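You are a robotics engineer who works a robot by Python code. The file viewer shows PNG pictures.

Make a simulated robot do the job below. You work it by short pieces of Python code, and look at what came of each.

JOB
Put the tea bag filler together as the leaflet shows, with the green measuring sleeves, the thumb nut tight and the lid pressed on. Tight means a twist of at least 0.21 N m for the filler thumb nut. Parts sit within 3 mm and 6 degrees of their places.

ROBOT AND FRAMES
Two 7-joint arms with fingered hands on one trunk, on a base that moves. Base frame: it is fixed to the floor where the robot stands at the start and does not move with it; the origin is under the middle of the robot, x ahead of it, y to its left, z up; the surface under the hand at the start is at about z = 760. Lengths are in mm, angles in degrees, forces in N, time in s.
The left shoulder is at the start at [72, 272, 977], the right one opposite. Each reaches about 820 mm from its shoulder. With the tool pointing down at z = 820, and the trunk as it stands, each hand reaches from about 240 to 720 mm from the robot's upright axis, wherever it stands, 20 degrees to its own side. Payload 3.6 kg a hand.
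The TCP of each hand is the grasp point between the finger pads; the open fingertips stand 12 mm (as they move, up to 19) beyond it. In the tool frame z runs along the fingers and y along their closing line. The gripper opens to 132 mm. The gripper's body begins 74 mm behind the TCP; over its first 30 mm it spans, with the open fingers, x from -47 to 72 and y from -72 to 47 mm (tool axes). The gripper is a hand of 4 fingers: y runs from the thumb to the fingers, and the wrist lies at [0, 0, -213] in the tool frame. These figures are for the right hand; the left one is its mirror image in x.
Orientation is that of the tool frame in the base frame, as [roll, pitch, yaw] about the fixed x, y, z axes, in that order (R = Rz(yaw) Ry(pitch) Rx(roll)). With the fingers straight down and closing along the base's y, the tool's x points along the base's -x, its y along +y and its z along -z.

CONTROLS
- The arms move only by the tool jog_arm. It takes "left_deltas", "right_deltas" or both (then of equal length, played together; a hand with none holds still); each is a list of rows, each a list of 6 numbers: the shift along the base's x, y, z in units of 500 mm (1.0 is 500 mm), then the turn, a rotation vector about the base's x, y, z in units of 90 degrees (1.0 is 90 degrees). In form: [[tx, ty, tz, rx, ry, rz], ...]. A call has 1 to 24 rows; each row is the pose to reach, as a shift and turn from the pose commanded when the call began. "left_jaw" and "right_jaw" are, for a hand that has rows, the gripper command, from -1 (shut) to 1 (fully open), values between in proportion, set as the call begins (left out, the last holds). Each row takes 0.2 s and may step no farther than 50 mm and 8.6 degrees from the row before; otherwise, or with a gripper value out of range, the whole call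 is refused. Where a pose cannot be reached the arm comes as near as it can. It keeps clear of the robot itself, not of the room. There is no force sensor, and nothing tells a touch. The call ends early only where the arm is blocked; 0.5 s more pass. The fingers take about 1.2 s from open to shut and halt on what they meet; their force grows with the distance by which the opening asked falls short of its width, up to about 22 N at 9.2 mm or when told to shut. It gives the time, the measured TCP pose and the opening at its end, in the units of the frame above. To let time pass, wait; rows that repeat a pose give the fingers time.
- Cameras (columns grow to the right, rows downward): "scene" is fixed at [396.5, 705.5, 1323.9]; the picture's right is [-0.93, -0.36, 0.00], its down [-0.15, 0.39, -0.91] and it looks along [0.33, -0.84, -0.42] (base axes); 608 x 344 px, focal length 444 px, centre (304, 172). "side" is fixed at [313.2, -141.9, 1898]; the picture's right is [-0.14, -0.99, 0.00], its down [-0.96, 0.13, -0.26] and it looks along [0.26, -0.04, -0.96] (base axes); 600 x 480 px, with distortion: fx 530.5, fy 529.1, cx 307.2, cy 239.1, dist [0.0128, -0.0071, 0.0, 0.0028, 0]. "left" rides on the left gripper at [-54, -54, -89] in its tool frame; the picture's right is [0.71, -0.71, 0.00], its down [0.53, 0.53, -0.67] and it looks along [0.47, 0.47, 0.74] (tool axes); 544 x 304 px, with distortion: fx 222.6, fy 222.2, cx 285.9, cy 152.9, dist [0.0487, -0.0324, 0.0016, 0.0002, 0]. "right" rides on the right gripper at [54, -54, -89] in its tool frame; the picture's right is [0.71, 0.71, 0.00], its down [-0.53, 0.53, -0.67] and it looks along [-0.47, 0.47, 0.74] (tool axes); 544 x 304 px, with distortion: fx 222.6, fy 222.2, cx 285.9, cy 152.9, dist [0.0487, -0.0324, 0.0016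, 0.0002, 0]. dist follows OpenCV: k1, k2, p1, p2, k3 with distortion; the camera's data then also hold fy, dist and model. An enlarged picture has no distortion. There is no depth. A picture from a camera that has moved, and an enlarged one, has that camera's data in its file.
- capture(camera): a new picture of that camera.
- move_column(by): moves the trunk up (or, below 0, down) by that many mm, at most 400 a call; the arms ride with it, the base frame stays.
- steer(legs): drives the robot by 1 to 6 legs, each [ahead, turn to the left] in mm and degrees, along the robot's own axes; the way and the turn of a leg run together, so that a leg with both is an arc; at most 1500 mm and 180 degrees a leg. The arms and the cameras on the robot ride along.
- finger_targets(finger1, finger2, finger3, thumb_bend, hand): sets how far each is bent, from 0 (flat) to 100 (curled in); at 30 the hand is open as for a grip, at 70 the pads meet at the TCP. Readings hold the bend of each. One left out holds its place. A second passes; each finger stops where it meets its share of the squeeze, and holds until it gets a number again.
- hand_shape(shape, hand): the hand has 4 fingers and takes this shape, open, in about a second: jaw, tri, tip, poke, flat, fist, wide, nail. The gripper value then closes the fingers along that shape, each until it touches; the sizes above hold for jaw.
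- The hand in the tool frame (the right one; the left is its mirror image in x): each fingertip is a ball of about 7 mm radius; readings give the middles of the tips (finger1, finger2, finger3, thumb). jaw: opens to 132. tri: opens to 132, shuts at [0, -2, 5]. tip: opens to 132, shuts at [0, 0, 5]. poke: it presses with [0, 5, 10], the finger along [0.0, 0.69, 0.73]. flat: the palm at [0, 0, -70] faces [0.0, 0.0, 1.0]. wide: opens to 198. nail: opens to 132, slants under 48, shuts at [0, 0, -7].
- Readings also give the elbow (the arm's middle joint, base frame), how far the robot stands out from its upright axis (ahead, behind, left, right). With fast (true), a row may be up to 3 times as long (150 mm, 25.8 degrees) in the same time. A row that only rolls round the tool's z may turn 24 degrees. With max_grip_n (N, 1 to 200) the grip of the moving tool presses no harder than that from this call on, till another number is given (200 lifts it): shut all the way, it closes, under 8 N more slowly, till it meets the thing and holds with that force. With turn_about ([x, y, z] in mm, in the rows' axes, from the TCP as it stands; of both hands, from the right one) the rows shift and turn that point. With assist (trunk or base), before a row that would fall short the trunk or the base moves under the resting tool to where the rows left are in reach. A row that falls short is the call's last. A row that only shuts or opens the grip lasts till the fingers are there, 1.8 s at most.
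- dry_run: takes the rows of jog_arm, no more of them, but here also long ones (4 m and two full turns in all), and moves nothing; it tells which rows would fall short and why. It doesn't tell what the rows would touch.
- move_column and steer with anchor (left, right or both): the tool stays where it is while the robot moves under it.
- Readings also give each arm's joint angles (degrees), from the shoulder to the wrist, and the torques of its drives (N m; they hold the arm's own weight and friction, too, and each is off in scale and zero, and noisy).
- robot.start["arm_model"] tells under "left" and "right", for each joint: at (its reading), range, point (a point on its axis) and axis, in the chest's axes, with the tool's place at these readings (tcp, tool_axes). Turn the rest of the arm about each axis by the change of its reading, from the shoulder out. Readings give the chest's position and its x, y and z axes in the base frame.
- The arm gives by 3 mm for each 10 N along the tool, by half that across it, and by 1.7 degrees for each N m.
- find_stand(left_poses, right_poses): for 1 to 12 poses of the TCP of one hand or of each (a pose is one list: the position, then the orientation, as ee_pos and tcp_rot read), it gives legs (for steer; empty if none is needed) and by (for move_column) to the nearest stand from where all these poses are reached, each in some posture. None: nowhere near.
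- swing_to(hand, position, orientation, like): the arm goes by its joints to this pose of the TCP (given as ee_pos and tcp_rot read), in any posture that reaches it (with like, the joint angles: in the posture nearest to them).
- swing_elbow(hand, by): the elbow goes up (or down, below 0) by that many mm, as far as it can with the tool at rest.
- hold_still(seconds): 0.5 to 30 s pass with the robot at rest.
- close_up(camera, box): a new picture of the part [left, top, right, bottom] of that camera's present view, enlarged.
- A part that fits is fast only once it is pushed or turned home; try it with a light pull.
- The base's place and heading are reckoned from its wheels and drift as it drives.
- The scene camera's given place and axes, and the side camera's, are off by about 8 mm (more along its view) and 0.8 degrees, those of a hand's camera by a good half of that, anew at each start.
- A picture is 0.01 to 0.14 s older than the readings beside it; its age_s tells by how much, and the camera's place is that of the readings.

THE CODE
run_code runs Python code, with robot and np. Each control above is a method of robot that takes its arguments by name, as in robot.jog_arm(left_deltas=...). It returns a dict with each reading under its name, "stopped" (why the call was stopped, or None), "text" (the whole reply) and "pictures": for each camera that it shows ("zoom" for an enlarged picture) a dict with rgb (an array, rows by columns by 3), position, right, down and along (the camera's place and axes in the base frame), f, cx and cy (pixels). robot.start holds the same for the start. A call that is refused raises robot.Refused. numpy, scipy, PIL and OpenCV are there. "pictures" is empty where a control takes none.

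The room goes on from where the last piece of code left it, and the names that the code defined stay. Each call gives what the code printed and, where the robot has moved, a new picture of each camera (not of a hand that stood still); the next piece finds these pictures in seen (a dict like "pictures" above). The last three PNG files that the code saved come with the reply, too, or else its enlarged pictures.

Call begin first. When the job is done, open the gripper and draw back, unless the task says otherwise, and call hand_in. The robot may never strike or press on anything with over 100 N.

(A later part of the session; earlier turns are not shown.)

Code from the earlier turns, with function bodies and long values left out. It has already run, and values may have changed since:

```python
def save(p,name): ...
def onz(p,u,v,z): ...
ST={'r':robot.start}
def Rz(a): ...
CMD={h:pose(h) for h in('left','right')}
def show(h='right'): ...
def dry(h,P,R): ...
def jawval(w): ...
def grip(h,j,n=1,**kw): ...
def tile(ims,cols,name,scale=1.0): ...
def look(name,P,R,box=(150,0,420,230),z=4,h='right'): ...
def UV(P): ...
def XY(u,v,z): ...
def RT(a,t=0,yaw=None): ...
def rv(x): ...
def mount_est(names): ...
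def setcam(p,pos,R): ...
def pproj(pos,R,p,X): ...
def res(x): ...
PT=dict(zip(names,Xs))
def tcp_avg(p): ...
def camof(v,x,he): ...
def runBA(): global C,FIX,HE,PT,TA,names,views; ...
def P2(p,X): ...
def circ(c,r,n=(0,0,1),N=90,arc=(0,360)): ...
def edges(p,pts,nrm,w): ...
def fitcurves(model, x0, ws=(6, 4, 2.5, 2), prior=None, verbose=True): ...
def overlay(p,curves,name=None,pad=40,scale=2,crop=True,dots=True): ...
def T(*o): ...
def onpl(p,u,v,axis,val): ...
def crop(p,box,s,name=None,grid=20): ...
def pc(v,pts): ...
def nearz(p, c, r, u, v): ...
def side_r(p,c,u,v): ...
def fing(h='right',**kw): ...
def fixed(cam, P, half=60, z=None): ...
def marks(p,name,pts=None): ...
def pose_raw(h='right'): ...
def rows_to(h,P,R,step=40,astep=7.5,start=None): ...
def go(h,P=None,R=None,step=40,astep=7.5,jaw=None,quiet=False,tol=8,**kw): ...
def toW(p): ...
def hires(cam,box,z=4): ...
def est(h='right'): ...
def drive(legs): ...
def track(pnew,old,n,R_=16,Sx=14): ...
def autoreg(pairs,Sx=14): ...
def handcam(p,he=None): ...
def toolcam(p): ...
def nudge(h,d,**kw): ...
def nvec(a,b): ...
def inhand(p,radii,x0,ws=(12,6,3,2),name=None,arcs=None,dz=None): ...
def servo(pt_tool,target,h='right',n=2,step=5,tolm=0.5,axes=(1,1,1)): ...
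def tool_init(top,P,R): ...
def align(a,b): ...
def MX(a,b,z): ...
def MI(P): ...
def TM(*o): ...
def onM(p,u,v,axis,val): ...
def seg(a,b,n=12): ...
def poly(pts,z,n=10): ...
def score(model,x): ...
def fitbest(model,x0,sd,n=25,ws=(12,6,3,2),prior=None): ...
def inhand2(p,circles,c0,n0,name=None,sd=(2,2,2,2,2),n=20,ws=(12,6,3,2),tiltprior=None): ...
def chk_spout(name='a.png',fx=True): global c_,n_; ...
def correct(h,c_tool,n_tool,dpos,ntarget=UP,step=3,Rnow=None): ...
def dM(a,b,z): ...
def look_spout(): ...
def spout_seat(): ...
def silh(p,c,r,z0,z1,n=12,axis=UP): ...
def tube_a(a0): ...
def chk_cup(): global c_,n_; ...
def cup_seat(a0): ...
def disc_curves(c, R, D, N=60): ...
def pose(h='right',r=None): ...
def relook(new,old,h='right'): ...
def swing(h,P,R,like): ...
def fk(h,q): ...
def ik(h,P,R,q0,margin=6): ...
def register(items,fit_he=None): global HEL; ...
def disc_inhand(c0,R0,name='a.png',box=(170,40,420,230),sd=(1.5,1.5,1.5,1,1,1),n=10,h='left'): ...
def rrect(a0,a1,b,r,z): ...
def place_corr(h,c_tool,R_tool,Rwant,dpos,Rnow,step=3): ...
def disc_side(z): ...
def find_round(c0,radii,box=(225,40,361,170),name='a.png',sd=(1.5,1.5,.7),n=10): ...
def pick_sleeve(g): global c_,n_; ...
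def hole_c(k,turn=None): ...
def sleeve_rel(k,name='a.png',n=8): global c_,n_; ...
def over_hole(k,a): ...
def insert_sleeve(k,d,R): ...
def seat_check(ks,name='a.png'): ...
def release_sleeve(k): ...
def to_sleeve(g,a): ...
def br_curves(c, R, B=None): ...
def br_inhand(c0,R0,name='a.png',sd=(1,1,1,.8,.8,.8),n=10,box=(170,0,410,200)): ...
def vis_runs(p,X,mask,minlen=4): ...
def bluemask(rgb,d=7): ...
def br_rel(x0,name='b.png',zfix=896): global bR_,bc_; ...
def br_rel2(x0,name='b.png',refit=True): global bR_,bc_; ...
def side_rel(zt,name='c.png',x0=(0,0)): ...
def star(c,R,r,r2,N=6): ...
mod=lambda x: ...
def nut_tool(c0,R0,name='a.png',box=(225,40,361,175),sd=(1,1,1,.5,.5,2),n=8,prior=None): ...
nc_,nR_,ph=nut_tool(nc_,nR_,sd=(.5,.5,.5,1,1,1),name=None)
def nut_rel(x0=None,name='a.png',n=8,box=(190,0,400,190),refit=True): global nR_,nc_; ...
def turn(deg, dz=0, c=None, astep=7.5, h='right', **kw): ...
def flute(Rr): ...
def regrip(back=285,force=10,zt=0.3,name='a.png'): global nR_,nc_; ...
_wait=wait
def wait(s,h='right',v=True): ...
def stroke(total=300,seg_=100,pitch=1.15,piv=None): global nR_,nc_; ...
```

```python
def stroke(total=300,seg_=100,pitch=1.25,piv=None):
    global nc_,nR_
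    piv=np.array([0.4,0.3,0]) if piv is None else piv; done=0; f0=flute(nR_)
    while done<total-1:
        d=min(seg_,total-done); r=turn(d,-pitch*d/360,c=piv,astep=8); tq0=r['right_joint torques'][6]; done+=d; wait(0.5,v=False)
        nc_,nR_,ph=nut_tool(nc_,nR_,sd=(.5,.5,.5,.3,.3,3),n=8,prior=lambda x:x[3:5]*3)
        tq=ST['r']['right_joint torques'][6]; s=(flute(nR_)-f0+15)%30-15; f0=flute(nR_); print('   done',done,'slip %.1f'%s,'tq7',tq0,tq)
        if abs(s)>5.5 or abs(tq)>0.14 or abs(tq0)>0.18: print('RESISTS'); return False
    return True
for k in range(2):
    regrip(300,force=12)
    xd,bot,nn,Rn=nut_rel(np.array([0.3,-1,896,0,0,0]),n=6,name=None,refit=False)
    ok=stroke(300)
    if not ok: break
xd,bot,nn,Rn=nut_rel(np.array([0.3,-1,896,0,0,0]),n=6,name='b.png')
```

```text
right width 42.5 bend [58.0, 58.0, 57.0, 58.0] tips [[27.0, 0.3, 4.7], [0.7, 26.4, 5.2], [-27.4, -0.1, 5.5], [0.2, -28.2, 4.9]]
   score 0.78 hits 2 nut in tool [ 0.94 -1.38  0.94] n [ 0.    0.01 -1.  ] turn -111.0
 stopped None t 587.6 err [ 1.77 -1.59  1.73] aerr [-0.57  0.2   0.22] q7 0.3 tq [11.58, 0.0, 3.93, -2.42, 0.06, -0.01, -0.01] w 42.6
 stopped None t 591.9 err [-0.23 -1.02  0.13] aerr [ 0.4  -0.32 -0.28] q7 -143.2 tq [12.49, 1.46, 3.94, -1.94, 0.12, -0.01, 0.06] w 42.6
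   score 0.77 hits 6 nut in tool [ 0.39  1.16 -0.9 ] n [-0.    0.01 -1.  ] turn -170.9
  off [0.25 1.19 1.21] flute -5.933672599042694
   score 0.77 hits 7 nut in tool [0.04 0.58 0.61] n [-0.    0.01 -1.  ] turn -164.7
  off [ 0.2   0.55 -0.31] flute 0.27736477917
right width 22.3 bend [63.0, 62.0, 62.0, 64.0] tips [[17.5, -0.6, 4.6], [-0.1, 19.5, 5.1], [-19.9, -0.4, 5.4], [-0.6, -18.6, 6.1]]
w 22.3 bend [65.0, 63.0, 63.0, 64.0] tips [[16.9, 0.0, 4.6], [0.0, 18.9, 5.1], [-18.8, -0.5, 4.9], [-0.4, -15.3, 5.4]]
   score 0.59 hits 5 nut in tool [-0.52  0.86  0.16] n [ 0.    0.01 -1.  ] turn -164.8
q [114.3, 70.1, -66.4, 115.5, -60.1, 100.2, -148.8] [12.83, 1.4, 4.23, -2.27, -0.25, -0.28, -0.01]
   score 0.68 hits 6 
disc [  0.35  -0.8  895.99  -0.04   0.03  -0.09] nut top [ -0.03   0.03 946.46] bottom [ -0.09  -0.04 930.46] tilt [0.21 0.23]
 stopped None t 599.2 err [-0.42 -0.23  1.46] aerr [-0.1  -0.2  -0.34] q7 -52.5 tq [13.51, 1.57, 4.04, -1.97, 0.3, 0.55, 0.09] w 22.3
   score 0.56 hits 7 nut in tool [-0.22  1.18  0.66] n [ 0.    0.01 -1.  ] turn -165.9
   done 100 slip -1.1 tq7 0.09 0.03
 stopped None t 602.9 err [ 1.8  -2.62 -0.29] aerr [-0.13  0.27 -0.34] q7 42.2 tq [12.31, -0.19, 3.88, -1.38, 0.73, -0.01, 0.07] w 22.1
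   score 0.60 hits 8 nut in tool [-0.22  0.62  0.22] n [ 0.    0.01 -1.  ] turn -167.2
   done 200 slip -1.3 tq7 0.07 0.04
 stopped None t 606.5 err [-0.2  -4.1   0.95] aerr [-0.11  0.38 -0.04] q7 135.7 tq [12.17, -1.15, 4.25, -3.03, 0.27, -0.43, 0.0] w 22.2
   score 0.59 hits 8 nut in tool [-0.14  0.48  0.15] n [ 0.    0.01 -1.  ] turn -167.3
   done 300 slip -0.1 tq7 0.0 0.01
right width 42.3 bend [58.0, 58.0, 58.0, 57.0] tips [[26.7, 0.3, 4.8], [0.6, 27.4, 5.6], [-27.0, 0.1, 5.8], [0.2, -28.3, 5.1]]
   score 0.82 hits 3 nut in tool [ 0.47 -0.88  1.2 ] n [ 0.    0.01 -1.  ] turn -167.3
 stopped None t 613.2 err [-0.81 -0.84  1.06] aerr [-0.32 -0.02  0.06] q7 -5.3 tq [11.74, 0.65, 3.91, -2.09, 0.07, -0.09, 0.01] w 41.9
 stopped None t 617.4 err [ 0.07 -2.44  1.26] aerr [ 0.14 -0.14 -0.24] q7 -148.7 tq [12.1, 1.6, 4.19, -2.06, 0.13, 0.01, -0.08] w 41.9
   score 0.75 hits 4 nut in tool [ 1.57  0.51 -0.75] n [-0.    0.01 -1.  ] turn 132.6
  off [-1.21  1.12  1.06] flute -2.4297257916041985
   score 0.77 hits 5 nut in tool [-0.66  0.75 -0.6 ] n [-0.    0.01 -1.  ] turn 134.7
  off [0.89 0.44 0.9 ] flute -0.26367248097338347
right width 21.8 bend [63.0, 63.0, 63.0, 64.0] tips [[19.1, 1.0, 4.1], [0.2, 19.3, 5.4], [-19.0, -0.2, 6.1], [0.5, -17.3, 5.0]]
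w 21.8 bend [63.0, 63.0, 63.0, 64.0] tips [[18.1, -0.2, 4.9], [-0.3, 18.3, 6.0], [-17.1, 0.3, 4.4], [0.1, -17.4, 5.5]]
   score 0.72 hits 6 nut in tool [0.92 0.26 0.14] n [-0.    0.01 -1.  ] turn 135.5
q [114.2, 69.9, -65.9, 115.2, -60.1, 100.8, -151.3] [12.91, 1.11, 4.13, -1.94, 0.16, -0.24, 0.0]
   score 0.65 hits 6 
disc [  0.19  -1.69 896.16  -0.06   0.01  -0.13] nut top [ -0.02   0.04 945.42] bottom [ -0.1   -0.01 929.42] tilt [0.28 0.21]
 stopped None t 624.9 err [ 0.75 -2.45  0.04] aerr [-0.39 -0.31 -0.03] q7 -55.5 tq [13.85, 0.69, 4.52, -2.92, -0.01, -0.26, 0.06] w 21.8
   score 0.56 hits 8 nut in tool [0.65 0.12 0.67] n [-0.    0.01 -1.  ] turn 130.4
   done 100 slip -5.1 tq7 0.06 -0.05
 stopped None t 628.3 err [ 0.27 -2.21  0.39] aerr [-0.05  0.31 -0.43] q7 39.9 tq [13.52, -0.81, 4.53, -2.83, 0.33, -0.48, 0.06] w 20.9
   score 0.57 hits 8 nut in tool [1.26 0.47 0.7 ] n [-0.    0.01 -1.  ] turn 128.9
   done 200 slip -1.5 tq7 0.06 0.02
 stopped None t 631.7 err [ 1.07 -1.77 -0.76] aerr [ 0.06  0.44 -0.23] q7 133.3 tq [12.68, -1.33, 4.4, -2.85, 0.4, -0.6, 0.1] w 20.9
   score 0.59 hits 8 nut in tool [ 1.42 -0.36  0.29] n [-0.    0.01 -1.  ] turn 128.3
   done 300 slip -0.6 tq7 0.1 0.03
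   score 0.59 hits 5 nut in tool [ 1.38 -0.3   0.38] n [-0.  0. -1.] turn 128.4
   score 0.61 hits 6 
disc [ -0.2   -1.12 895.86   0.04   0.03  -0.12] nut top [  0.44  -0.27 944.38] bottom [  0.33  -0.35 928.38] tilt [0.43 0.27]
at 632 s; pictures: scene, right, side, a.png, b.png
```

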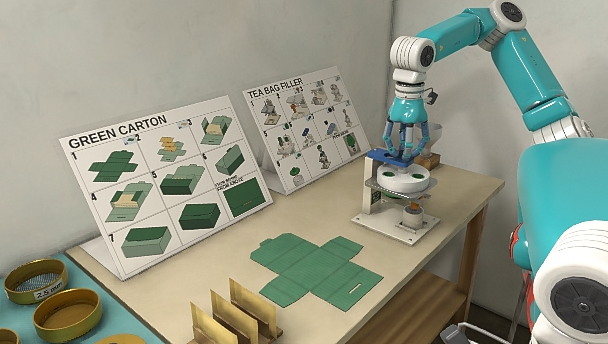

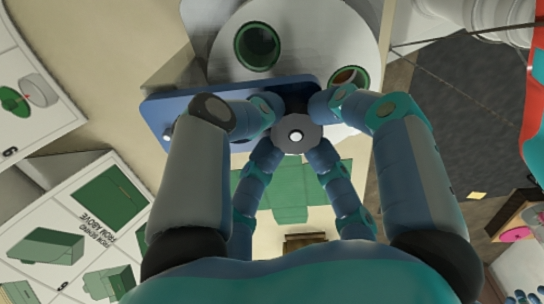

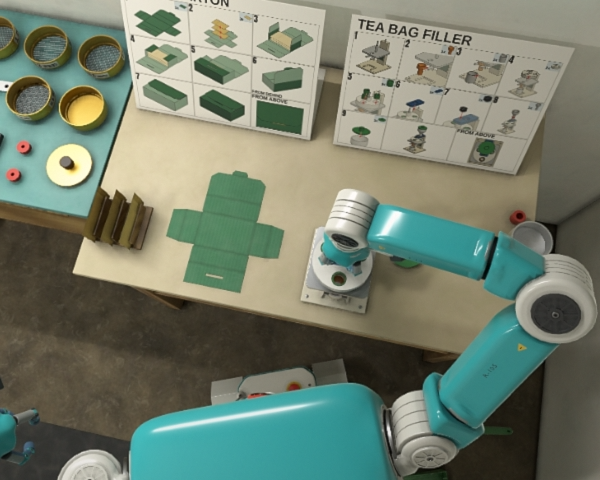

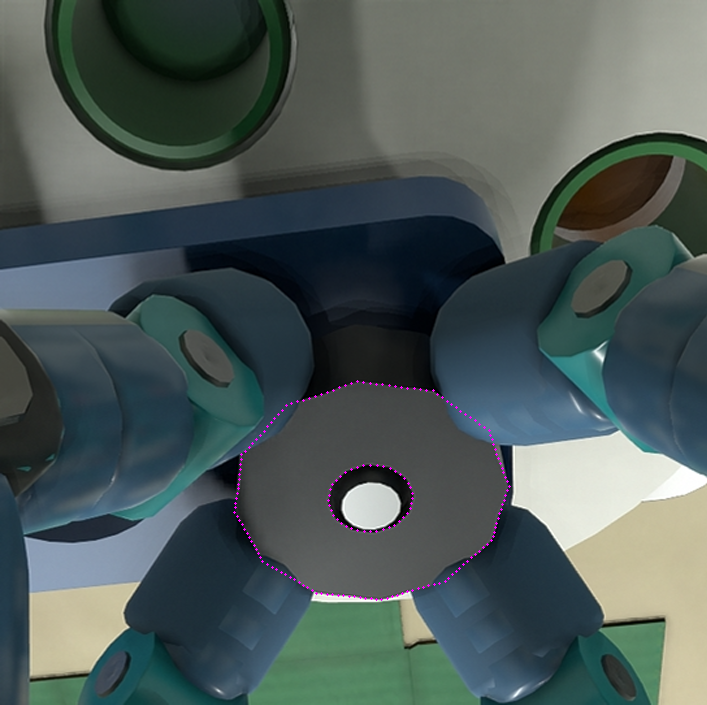

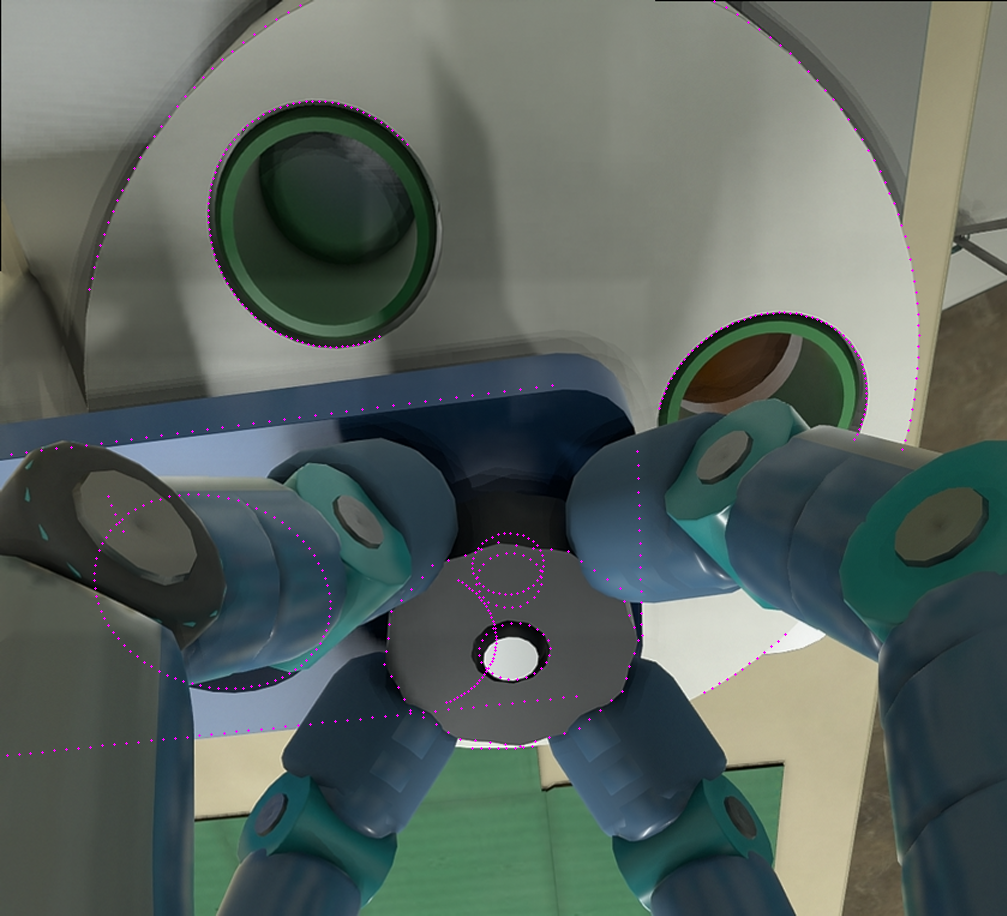

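```python
regrip(295,force=12)
xd,bot,nn,Rn=nut_rel(np.array([0.3,-1,896,0,0,0]),n=6,name=None,refit=False)
ok=stroke(300)
if ok:
    regrip(300,force=12)
xd,bot,nn,Rn=nut_rel(np.array([0.3,-1,896,0,0,0]),n=6,name='b.png')
ps=fixed('scene',MX(0,0,935),12); save(ps['rgb'],'c.png')
```

```text
right width 41.4 bend [57.0, 58.0, 58.0, 57.0] tips [[28.2, 0.6, 5.1], [-0.3, 27.2, 5.4], [-27.1, -0.2, 4.3], [-0.1, -28.4, 4.8]]
   score 0.79 hits 2 nut in tool [ 1.73 -1.86  1.32] n [ 0.    0.01 -1.  ] turn 129.1
 stopped None t 639.0 err [ 2.08 -1.5   0.06] aerr [-0.48 -0.29  0.17] q7 -5.6 tq [11.68, 0.56, 3.96, -2.21, 0.1, -0.07, 0.06] w 41.4
 stopped None t 643.2 err [ 1.36 -2.49  1.66] aerr [ 0.14 -0.   -0.33] q7 -146.7 tq [12.86, 1.31, 3.91, -2.06, 0.05, 0.02, 0.02] w 41.4
   score 0.77 hits 4 nut in tool [2.19 0.94 0.47] n [-0.  0. -1.] turn 63.8
  off [-1.52  1.84 -0.16] flute -11.16498349011735
   score 0.80 hits 7 nut in tool [-0.41 -0.07  0.38] n [-0.  0. -1.] turn 75.4
  off [ 0.37 -0.18 -0.08] flute 0.39013125610409816
right width 23.3 bend [64.0, 63.0, 62.0, 63.0] tips [[17.3, 0.3, 4.9], [0.1, 17.2, 4.1], [-20.2, -0.2, 5.0], [0.0, -18.5, 5.5]]
w 23.6 bend [64.0, 63.0, 62.0, 63.0] tips [[17.3, 0.3, 4.9], [0.1, 17.2, 4.1], [-20.2, -0.2, 5.0], [0.0, -18.5, 5.5]]
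   score 0.68 hits 6 nut in tool [-0.65 -0.02 -0.13] n [-0.  0. -1.] turn 75.5
q [113.2, 69.6, -65.0, 115.6, -60.5, 100.9, -156.9] [13.34, 1.92, 4.19, -2.27, -0.07, 0.06, 0.0]
   score 0.64 hits 5 
disc [  0.53  -1.19 896.22  -0.05   0.11  -0.02] nut top [ -0.15   0.02 944.52] bottom [ -0.2   -0.04 928.52] tilt [0.19 0.21]
 stopped None t 650.2 err [ 2.93 -0.88 -0.76] aerr [-0.36 -0.35 -0.49] q7 -60.8 tq [12.16, 0.95, 3.53, -1.81, 0.47, 0.68, 0.09] w 23.5
   score 0.56 hits 8 nut in tool [-0.48  1.   -0.05] n [-0.    0.01 -1.  ] turn 74.4
   done 100 slip -1.1 tq7 0.09 0.03
 stopped None t 653.8 err [ 2.4  -2.73  0.58] aerr [-0.33  0.13 -0.49] q7 34.1 tq [13.2, -0.24, 4.62, -1.85, 0.61, -0.31, 0.09] w 23.6
   score 0.61 hits 6 nut in tool [ 0.39 -0.19 -0.02] n [ 0.    0.01 -1.  ] turn 69.6
   done 200 slip -4.8 tq7 0.09 0.03
 stopped None t 657.4 err [ 1.79 -2.41  1.13] aerr [ 0.1   0.27 -0.29] q7 127.9 tq [12.43, -1.12, 4.33, -2.95, 0.42, -0.42, 0.14] w 23.2
   score 0.59 hits 8 nut in tool [ 0.14 -0.86 -0.23] n [-0.  0. -1.] turn 67.7
   done 300 slip -1.9 tq7 0.14 0.12
right width 40.6 bend [57.0, 58.0, 57.0, 58.0] tips [[27.2, 0.1, 5.9], [0.1, 27.9, 5.8], [-27.0, 0.1, 5.5], [0.5, -27.9, 5.6]]
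   score 0.79 hits 5 nut in tool [ 0.61 -1.56  0.31] n [-0.    0.01 -1.  ] turn 67.5
 stopped None t 664.2 err [ 0.21 -0.98  1.24] aerr [-0.39  0.14 -0.09] q7 -13.9 tq [11.39, -0.03, 3.93, -2.16, 0.05, 0.02, 0.0] w 40.7
 stopped None t 668.4 err [-0.75 -1.85  0.44] aerr [ 0.14  0.02 -0.19] q7 -157.3 tq [12.26, 1.33, 4.16, -2.01, 0.08, 0.04, -0.04] w 40.7
   score 0.74 hits 7 nut in tool [ 0.67  0.24 -0.4 ] n [-0.  0. -1.] turn 7.5
  off [-0.57  0.41  0.71] flute -7.507037533011783
   score 0.81 hits 8 nut in tool [-0.2   0.44  0.18] n [-0.    0.01 -1.  ] turn 15.0
  off [0.26 0.4  0.12] flute -0.04546167689417757
right width 23.4 bend [64.0, 63.0, 63.0, 63.0] tips [[16.1, -1.0, 5.1], [-0.1, 18.4, 4.8], [-18.7, -0.8, 5.0], [0.6, -16.0, 4.8]]
w 22.6 bend [64.0, 63.0, 63.0, 63.0] tips [[16.1, -1.0, 5.1], [-0.1, 18.4, 4.8], [-18.7, -0.8, 5.0], [0.6, -16.0, 4.8]]
   score 0.64 hits 6 nut in tool [-0.58  0.85 -0.55] n [-0.01  0.01 -1.  ] turn 15.2
q [112.7, 69.9, -64.3, 116.0, -60.8, 101.0, -164.1] [13.52, 1.69, 4.39, -2.5, -0.24, -0.13, -0.02]
   score 0.64 hits 5 nut in tool [-0.59  0.84 -0.56] n [-0.01  0.01 -1.  ] turn 15.2
   score 0.58 hits 6 
disc [  0.22  -0.7  896.37   0.12  -0.08  -0.09] nut top [ -0.08  -0.36 943.51] bottom [ -0.18  -0.35 927.51] tilt [ 0.37 -0.07]
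at 672 s; pictures: scene, right, side, a.png, b.png, c.png
```

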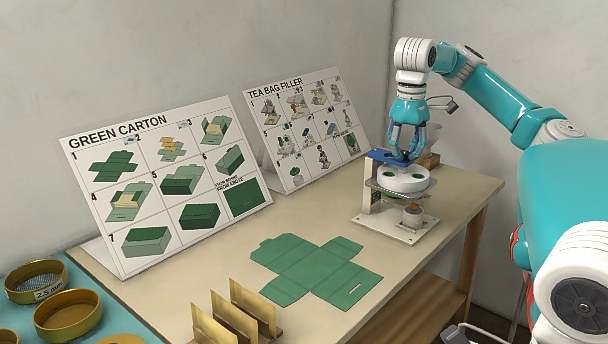

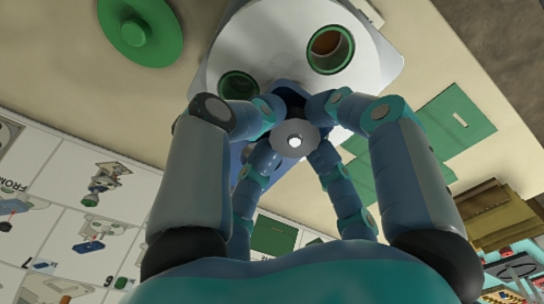

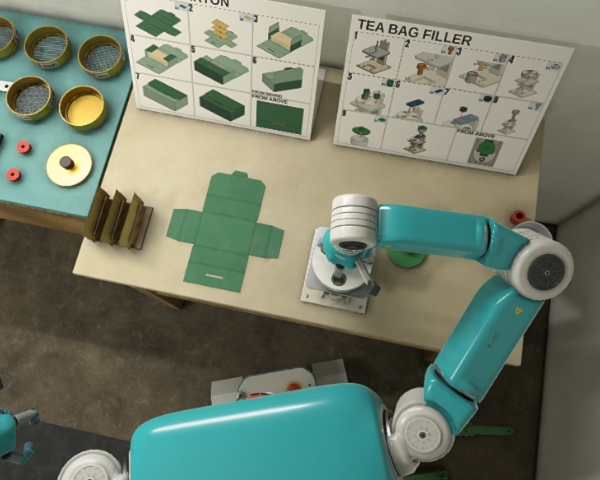

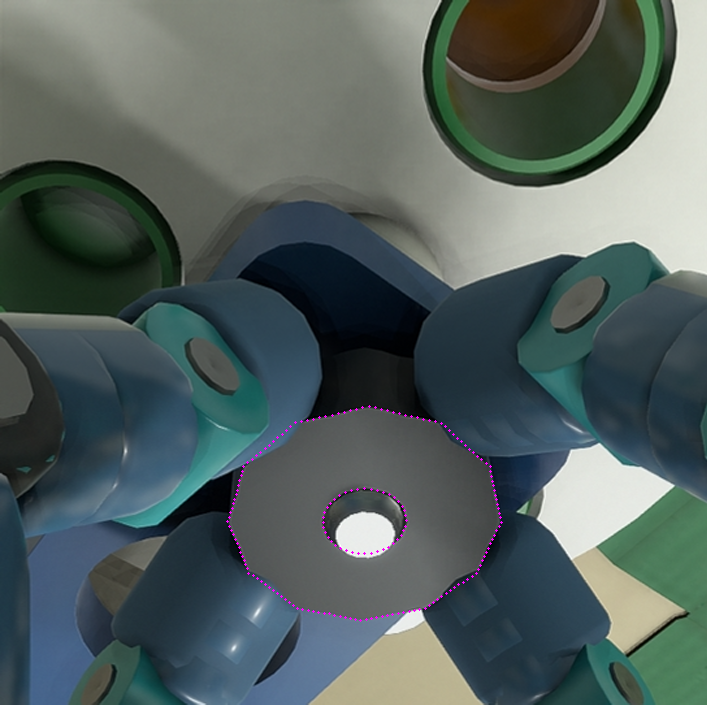

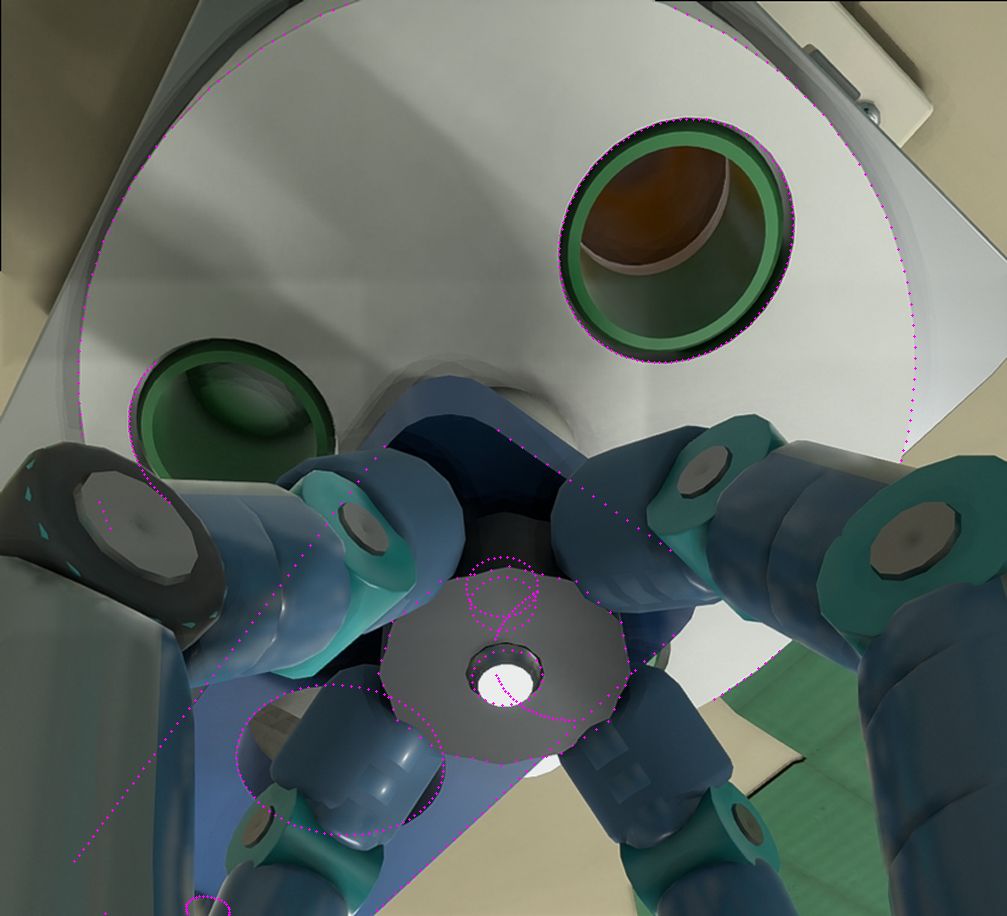

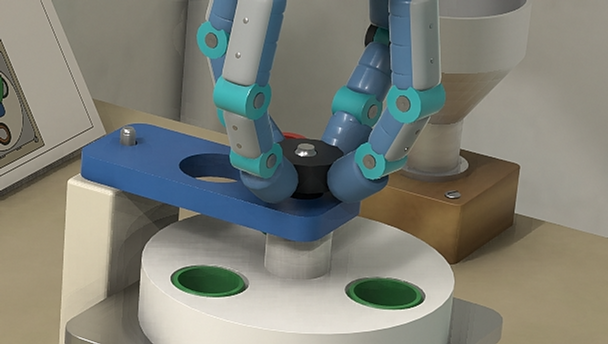

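```python
def fine(total,seg_=20,pitch=1.25,lim=0.2,sl=6):
    global nc_,nR_
    done=0; f0=flute(nR_); piv=np.array([0.1,0.4,0])
    import io,contextlib
    while done<total-1:
        with contextlib.redirect_stdout(io.StringIO()):
            r=turn(seg_,-pitch*seg_/360,c=piv,astep=5); tq0=r['right_joint torques'][6]; done+=seg_; wait(0.5,v=False)
            nc_,nR_,ph=nut_tool(nc_,nR_,sd=(.5,.5,.5,.3,.3,5),n=8,prior=lambda x:x[3:5]*3)
        tq=ST['r']['right_joint torques'][6]; s=(flute(nR_)-f0+22)%30-22; f0=flute(nR_)
        print('done',done,'slip %.1f'%s,'tq7',tq0,tq,'q7',ST['r']['right_joint angles'][6],'nut',nc_,r.get('stopped'))
        if abs(s)>sl or max(abs(tq),abs(tq0))>lim: print('RESISTS'); return False
    return True
fine(300)
```

```text
done 20 slip -7.8 tq7 0.13 0.16 q7 -145.4 nut [-0.18  0.22 -0.13] None
RESISTS
at 674 s; pictures: scene, right, side, a.png
```

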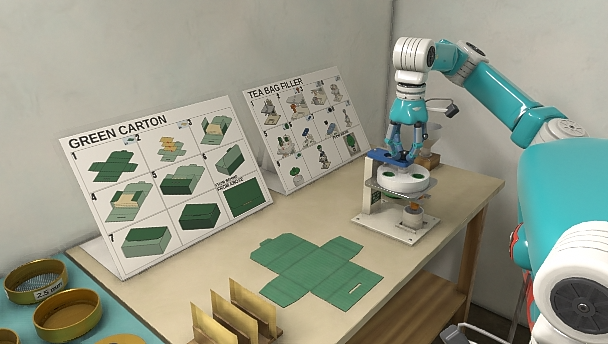

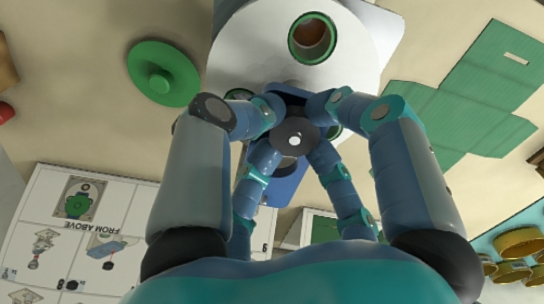

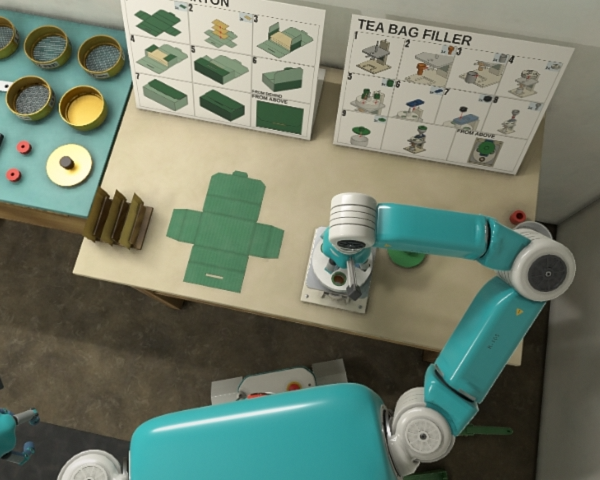

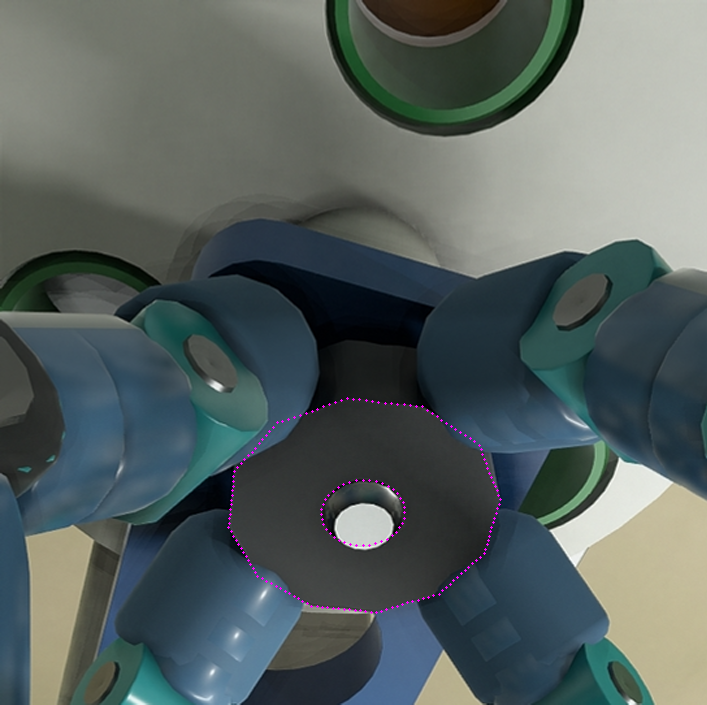

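```python
import io,contextlib
def tq7(n=5):
    return np.array([wait(0.5,v=False)['right_joint torques'][6] for _ in range(n)])
def nut_angle():
    global nc_,nR_
    with contextlib.redirect_stdout(io.StringIO()):
        nc_,nR_,ph=nut_tool(nc_,nR_,sd=(.5,.5,.5,.3,.3,3),n=8,prior=lambda x:x[3:5]*3)
    R=CMD['right'][1]@nR_; R2=tcp_avg(ph)[1]@nR_
    return np.degrees(np.arctan2(R2[1,0],R2[0,0]))
print(tq7(4),nut_angle(),flute(nR_))
grip('right',-1,max_grip_n=22); wait(0.6)
print(tq7(4),nut_angle(),flute(nR_),nc_)
for i in range(4):
    with contextlib.redirect_stdout(io.StringIO()): r=turn(6,0,c=np.array([0.,0.3,0]),astep=2)
    t=tq7(4); print(r['right_joint torques'][6],t,'mean %.3f'%t.mean(),'nut angle %.1f'%nut_angle(),'flute %.1f'%flute(nR_),nc_,ST['r']['right_width'])
    if t.mean()>0.33: break
```

```text
[0.15 0.17 0.17 0.16] 125.16451583665143 -7.604662766812339
right width 22.0 bend [64.0, 63.0, 64.0, 63.0] tips [[16.1, -0.4, 5.4], [0.0, 18.7, 5.3], [-18.0, 0.0, 3.5], [-0.1, -16.0, 4.3]]
w 22.1 bend [64.0, 63.0, 64.0, 63.0] tips [[16.1, -0.4, 5.4], [0.0, 18.7, 5.3], [-18.0, 0.0, 3.5], [-0.1, -16.0, 4.3]]
[0.07 0.07 0.05 0.06] 125.00283567978313 -7.505346930434698 [-0.1   0.23 -0.32]
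0.23 [0.18 0.19 0.19 0.19] mean 0.188 nut angle 120.1 flute -8.6 [-0.18  0.37 -0.21] 22.1
0.26 [0.21 0.22 0.23 0.21] mean 0.217 nut angle 114.6 flute -9.0 [-0.24  0.53 -0.23] 22.1
0.3 [0.25 0.25 0.27 0.25] mean 0.255 nut angle 109.4 flute -9.6 [-0.24  0.51 -0.27] 22.1
0.35 [0.3 0.3 0.3 0.3] mean 0.300 nut angle 103.7 flute -10.2 [-0.08  0.45 -0.29] 22.1
at 691 s; pictures: scene, right, side, a.png
```

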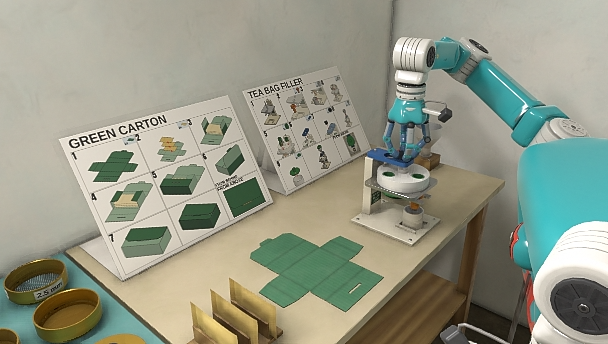

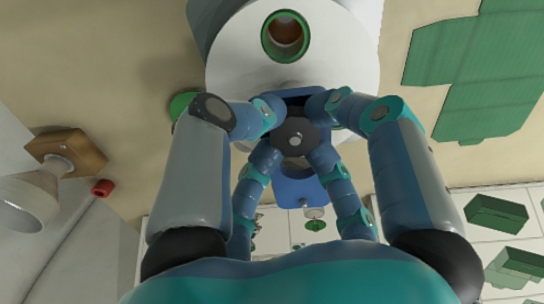

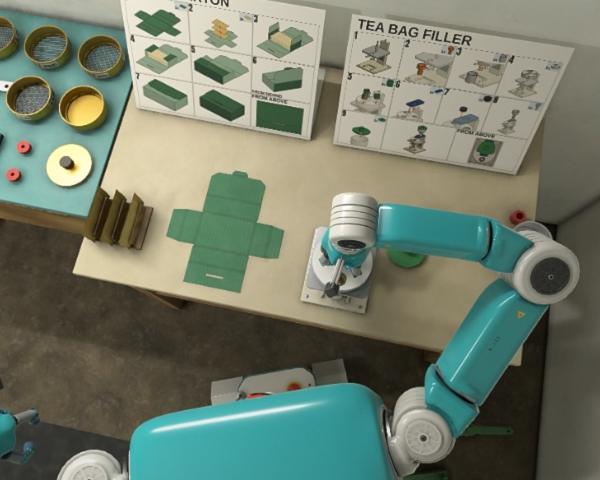

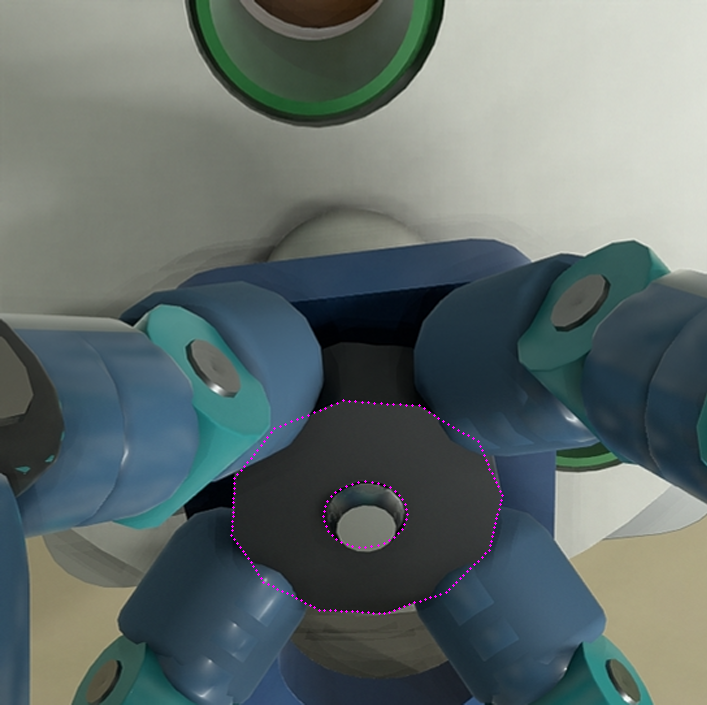

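```python
with contextlib.redirect_stdout(io.StringIO()): r=turn(5,0,c=np.array([0.,0.3,0]),astep=2)
t=tq7(4); print(r['right_joint torques'][6],t,'mean %.3f'%t.mean(),'nut angle %.1f'%nut_angle(),'flute %.1f'%flute(nR_),nc_)
grip('right',jawval(44)); t=tq7(4); print('free',t,'nut angle %.1f'%nut_angle())
xd,bot,nn,Rn=nut_rel(np.array([0.3,-1,896,0,0,0]),n=6,name=None,refit=False)
nudge('right',[0,0,20],step=5); nudge('right',[0,0,40],step=15)
with contextlib.redirect_stdout(io.StringIO()): r=turn(6,0,c=np.zeros(3),astep=2)
print('free turning',r['right_joint torques'][6],tq7(3))
ps=fixed('scene',MX(0,0,935),12); save(ps['rgb'],'c.png'); print(disc_side(896))
```

```text
0.38 [0.34 0.32 0.33 0.32] mean 0.328 nut angle 99.2 flute -10.6 [-0.1   0.6  -0.07]
right width 45.1 bend [57.0, 57.0, 57.0, 56.0] tips [[27.8, 0.3, 5.7], [0.5, 27.4, 5.2], [-27.9, -0.2, 6.0], [-0.3, -29.2, 4.8]]
free [ 0.   -0.02 -0.02 -0.02] nut angle 99.6
   score 0.77 hits 6 
disc [  0.2   -0.66 896.2   -0.04  -0.02   0.  ] nut top [ -0.15   0.17 943.34] bottom [ -0.18   0.2  927.34] tilt [ 0.09 -0.1 ]
right t 699.4 uvz [577.37 -42.1  966.7 ] err [ 0.33 -1.52  3.45] aerr 0.59 w 45.1 q [119.5, 70.5, -70.1, 113.3, -57.7, 100.2, -117.7]
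right t 700.4 uvz [ 577.42  -41.34 1005.  ] err [ 0.38 -0.76  1.75] aerr 0.22 w 45.1 q [123.5, 69.3, -69.2, 107.6, -54.7, 104.9, -119.1]
free turning -0.05 [-0.04 -0.02 -0.02]
   score 0.73 hits 6 side cam: disc a,b,turn [ 0.04 -0.01 -0.03]
[ 0.04 -0.01 -0.03]
at 703 s; pictures: scene, right, side, a.png, c.png, b.png
```

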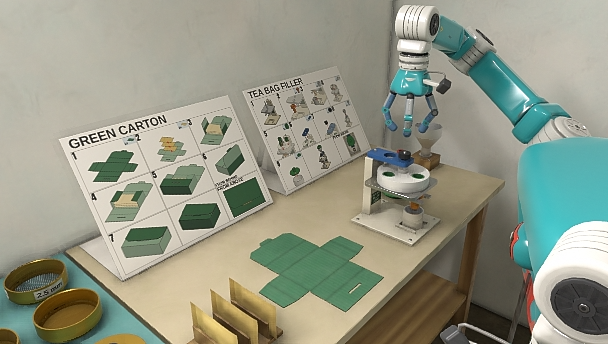

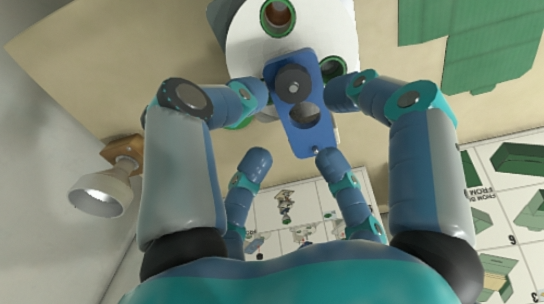

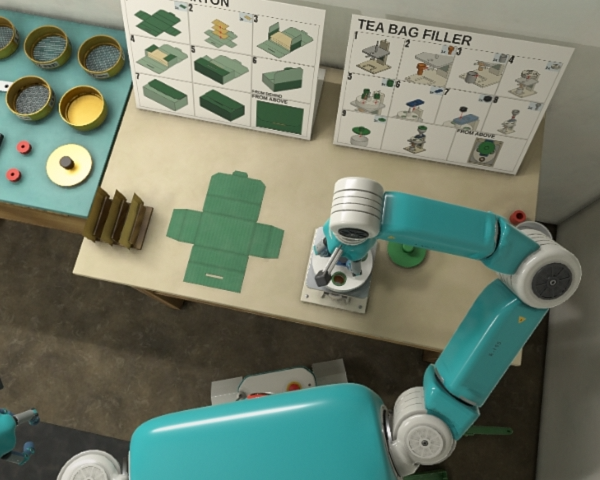

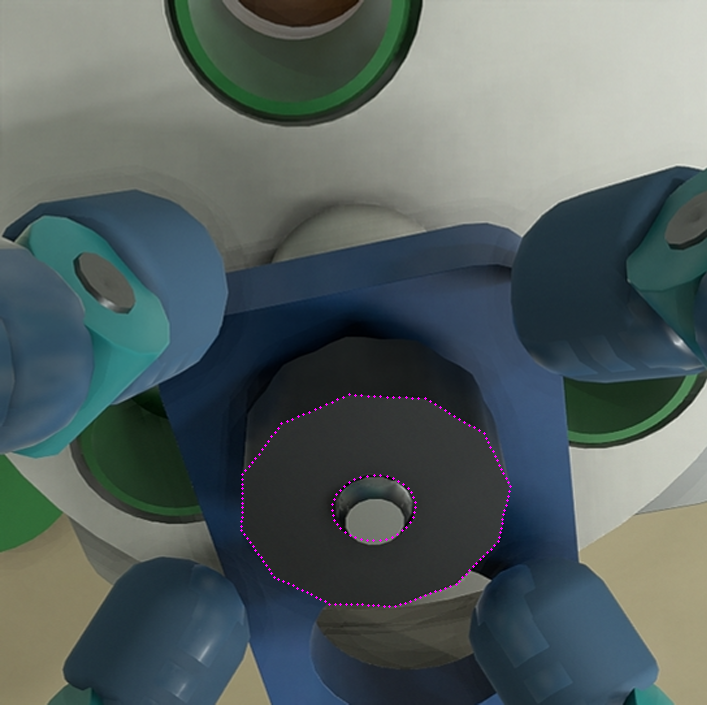

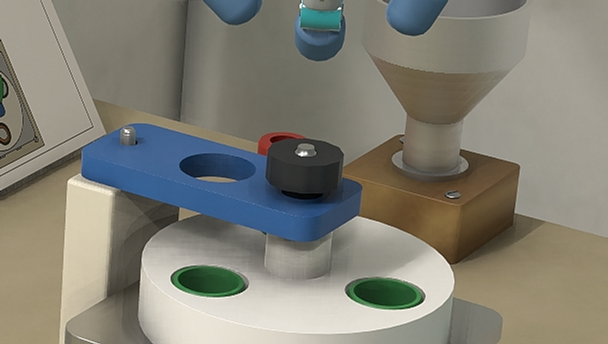

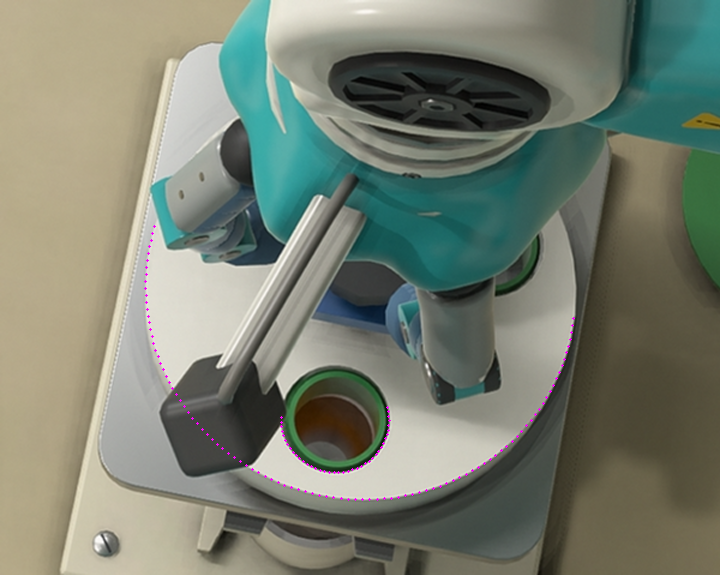

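```python
pd=hires('side',(400,120,600,480),3); save(pd['rgb'],'a.png')
ps=fixed('scene',PT['hop']-[0,0,50],12); save(ps['rgb'],'b.png')
pw=hires('scene',(330,0,608,200),4); save(pw['rgb'],'c.png')
print(ST['r']['right_elbow'] if 'right_elbow' in ST['r'] else ST['r'].keys())
```

```text
[409.8, -484.9, 1136.3]
at 703 s; pictures: a.png, b.png, c.png
```

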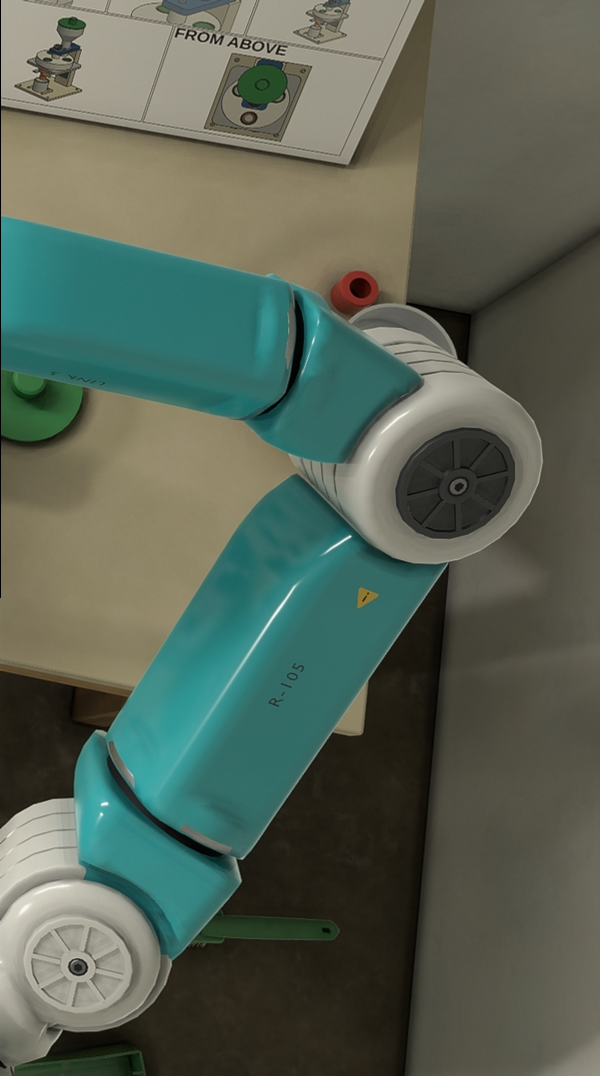

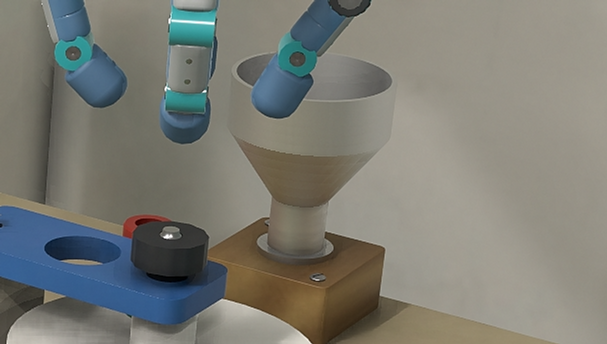

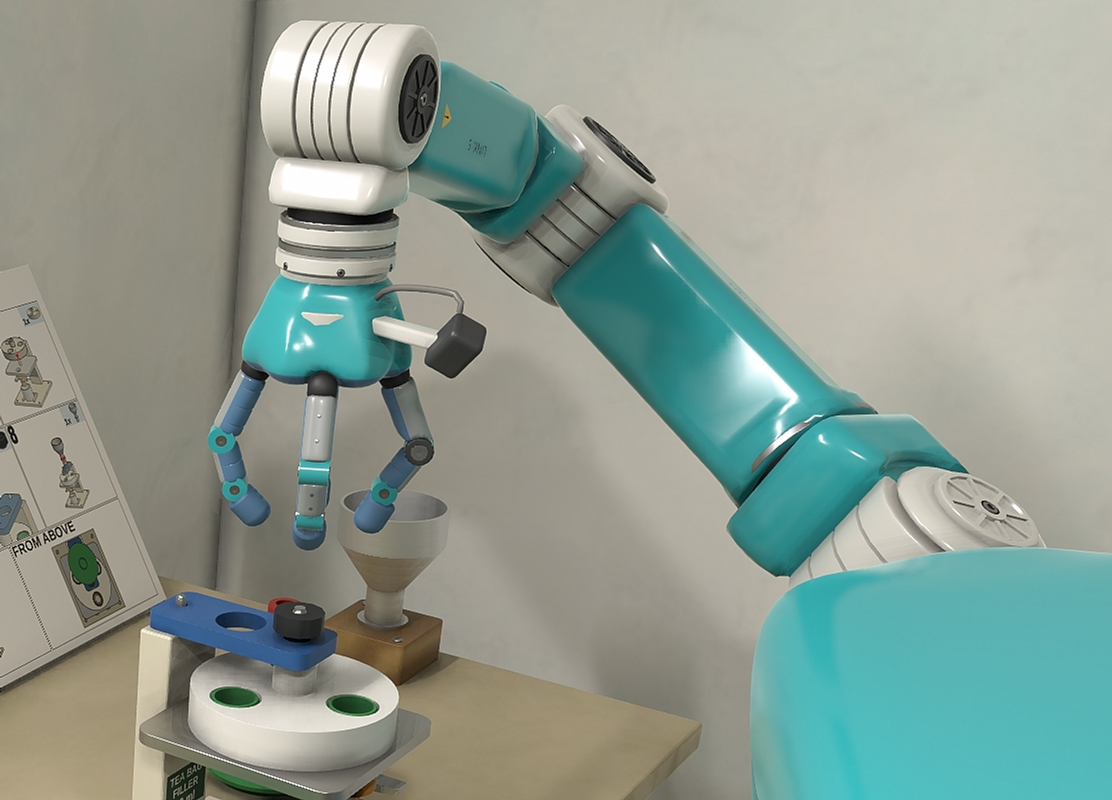

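```python
for px in [(472,316),(445,600),(405,1060)]: print('wall foot',UV(onz(pd,*px,0)))
print('table edge',UV(onz(pd,363,735,760)),UV(onz(pd,408,290,760)))
q=np.array(ST['r']['right_joint angles'])
for P,a in [(XY(693,-396,990),225),(XY(693,-396,870),225),(XY(693,-396,870),135),(MX(37,0,1050),225),(MX(37,0,1005),225),(MX(37,0,1005),135)]:
    qq=ik('right',P,RT(a),np.array([135,70,-95,100,-50,90,-40 if a==225 else 30.])); print(UV(P),a,qq)
ps=fixed('scene',PT['hop']-[0,0,50],12)
# hopper profile from the scene picture
c=PT['hop']*[1,1,0]
cur=[circ(c+[0,0,z],r,N=40) for z,r in [(886.5,39),(862,39),(822,14),(795,19),(792,19)]]
overlay(ps,cur,'a.png',crop=True,scale=4)
```

```text
wall foot [1079.85 -808.95    0.  ]
wall foot [ 720.52 -807.98    0.  ]
wall foot [ 204.44 -810.62    0.  ]
table edge [ 464.28 -446.7   760.  ] [ 795.93 -446.    760.  ]
[ 693. -396.  990.] 225 (array([ 131.05,  106.  ,  -99.45,   81.45,  -74.02,  113.16, -111.18]), np.float64(0.0026399746431443197), array([ 442.29, -476.06, 1082.18]))
[ 693. -396.  870.] 225 (array([ 120.67,  112.  , -107.69,   94.77,  -74.05,   93.23, -109.26]), np.float64(0.002214277063214066), array([ 422.18, -495.51, 1058.63]))
[ 693. -396.  870.] 135 (array([ 120.62,  112.02, -107.62,   94.8 ,  -74.05,   93.24,  -19.24]), np.float64(0.0016912624372299706), array([ 422.09, -495.56, 1058.6 ]))
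[ 614.7   -40.51 1050.  ] 225 (array([138.14,  66.35, -92.04,  88.88, -51.06, 103.88, -60.42]), np.float64(0.0010630714781337508), array([ 519.66, -299.9 , 1175.99]))
[ 614.7   -40.51 1005.  ] 225 (array([134.92,  68.5 , -93.42,  96.46, -53.02,  97.52, -58.34]), np.float64(0.0006524358775802739), array([ 526.71, -310.86, 1162.76]))
[ 614.7   -40.51 1005.  ] 135 (array([137.2 ,  68.37, -96.71,  96.47, -51.88,  96.19,  30.65]), np.float64(0.00024277430749050803), array([ 521.89, -310.46, 1168.91]))
at 703 s; pictures: a.png
```

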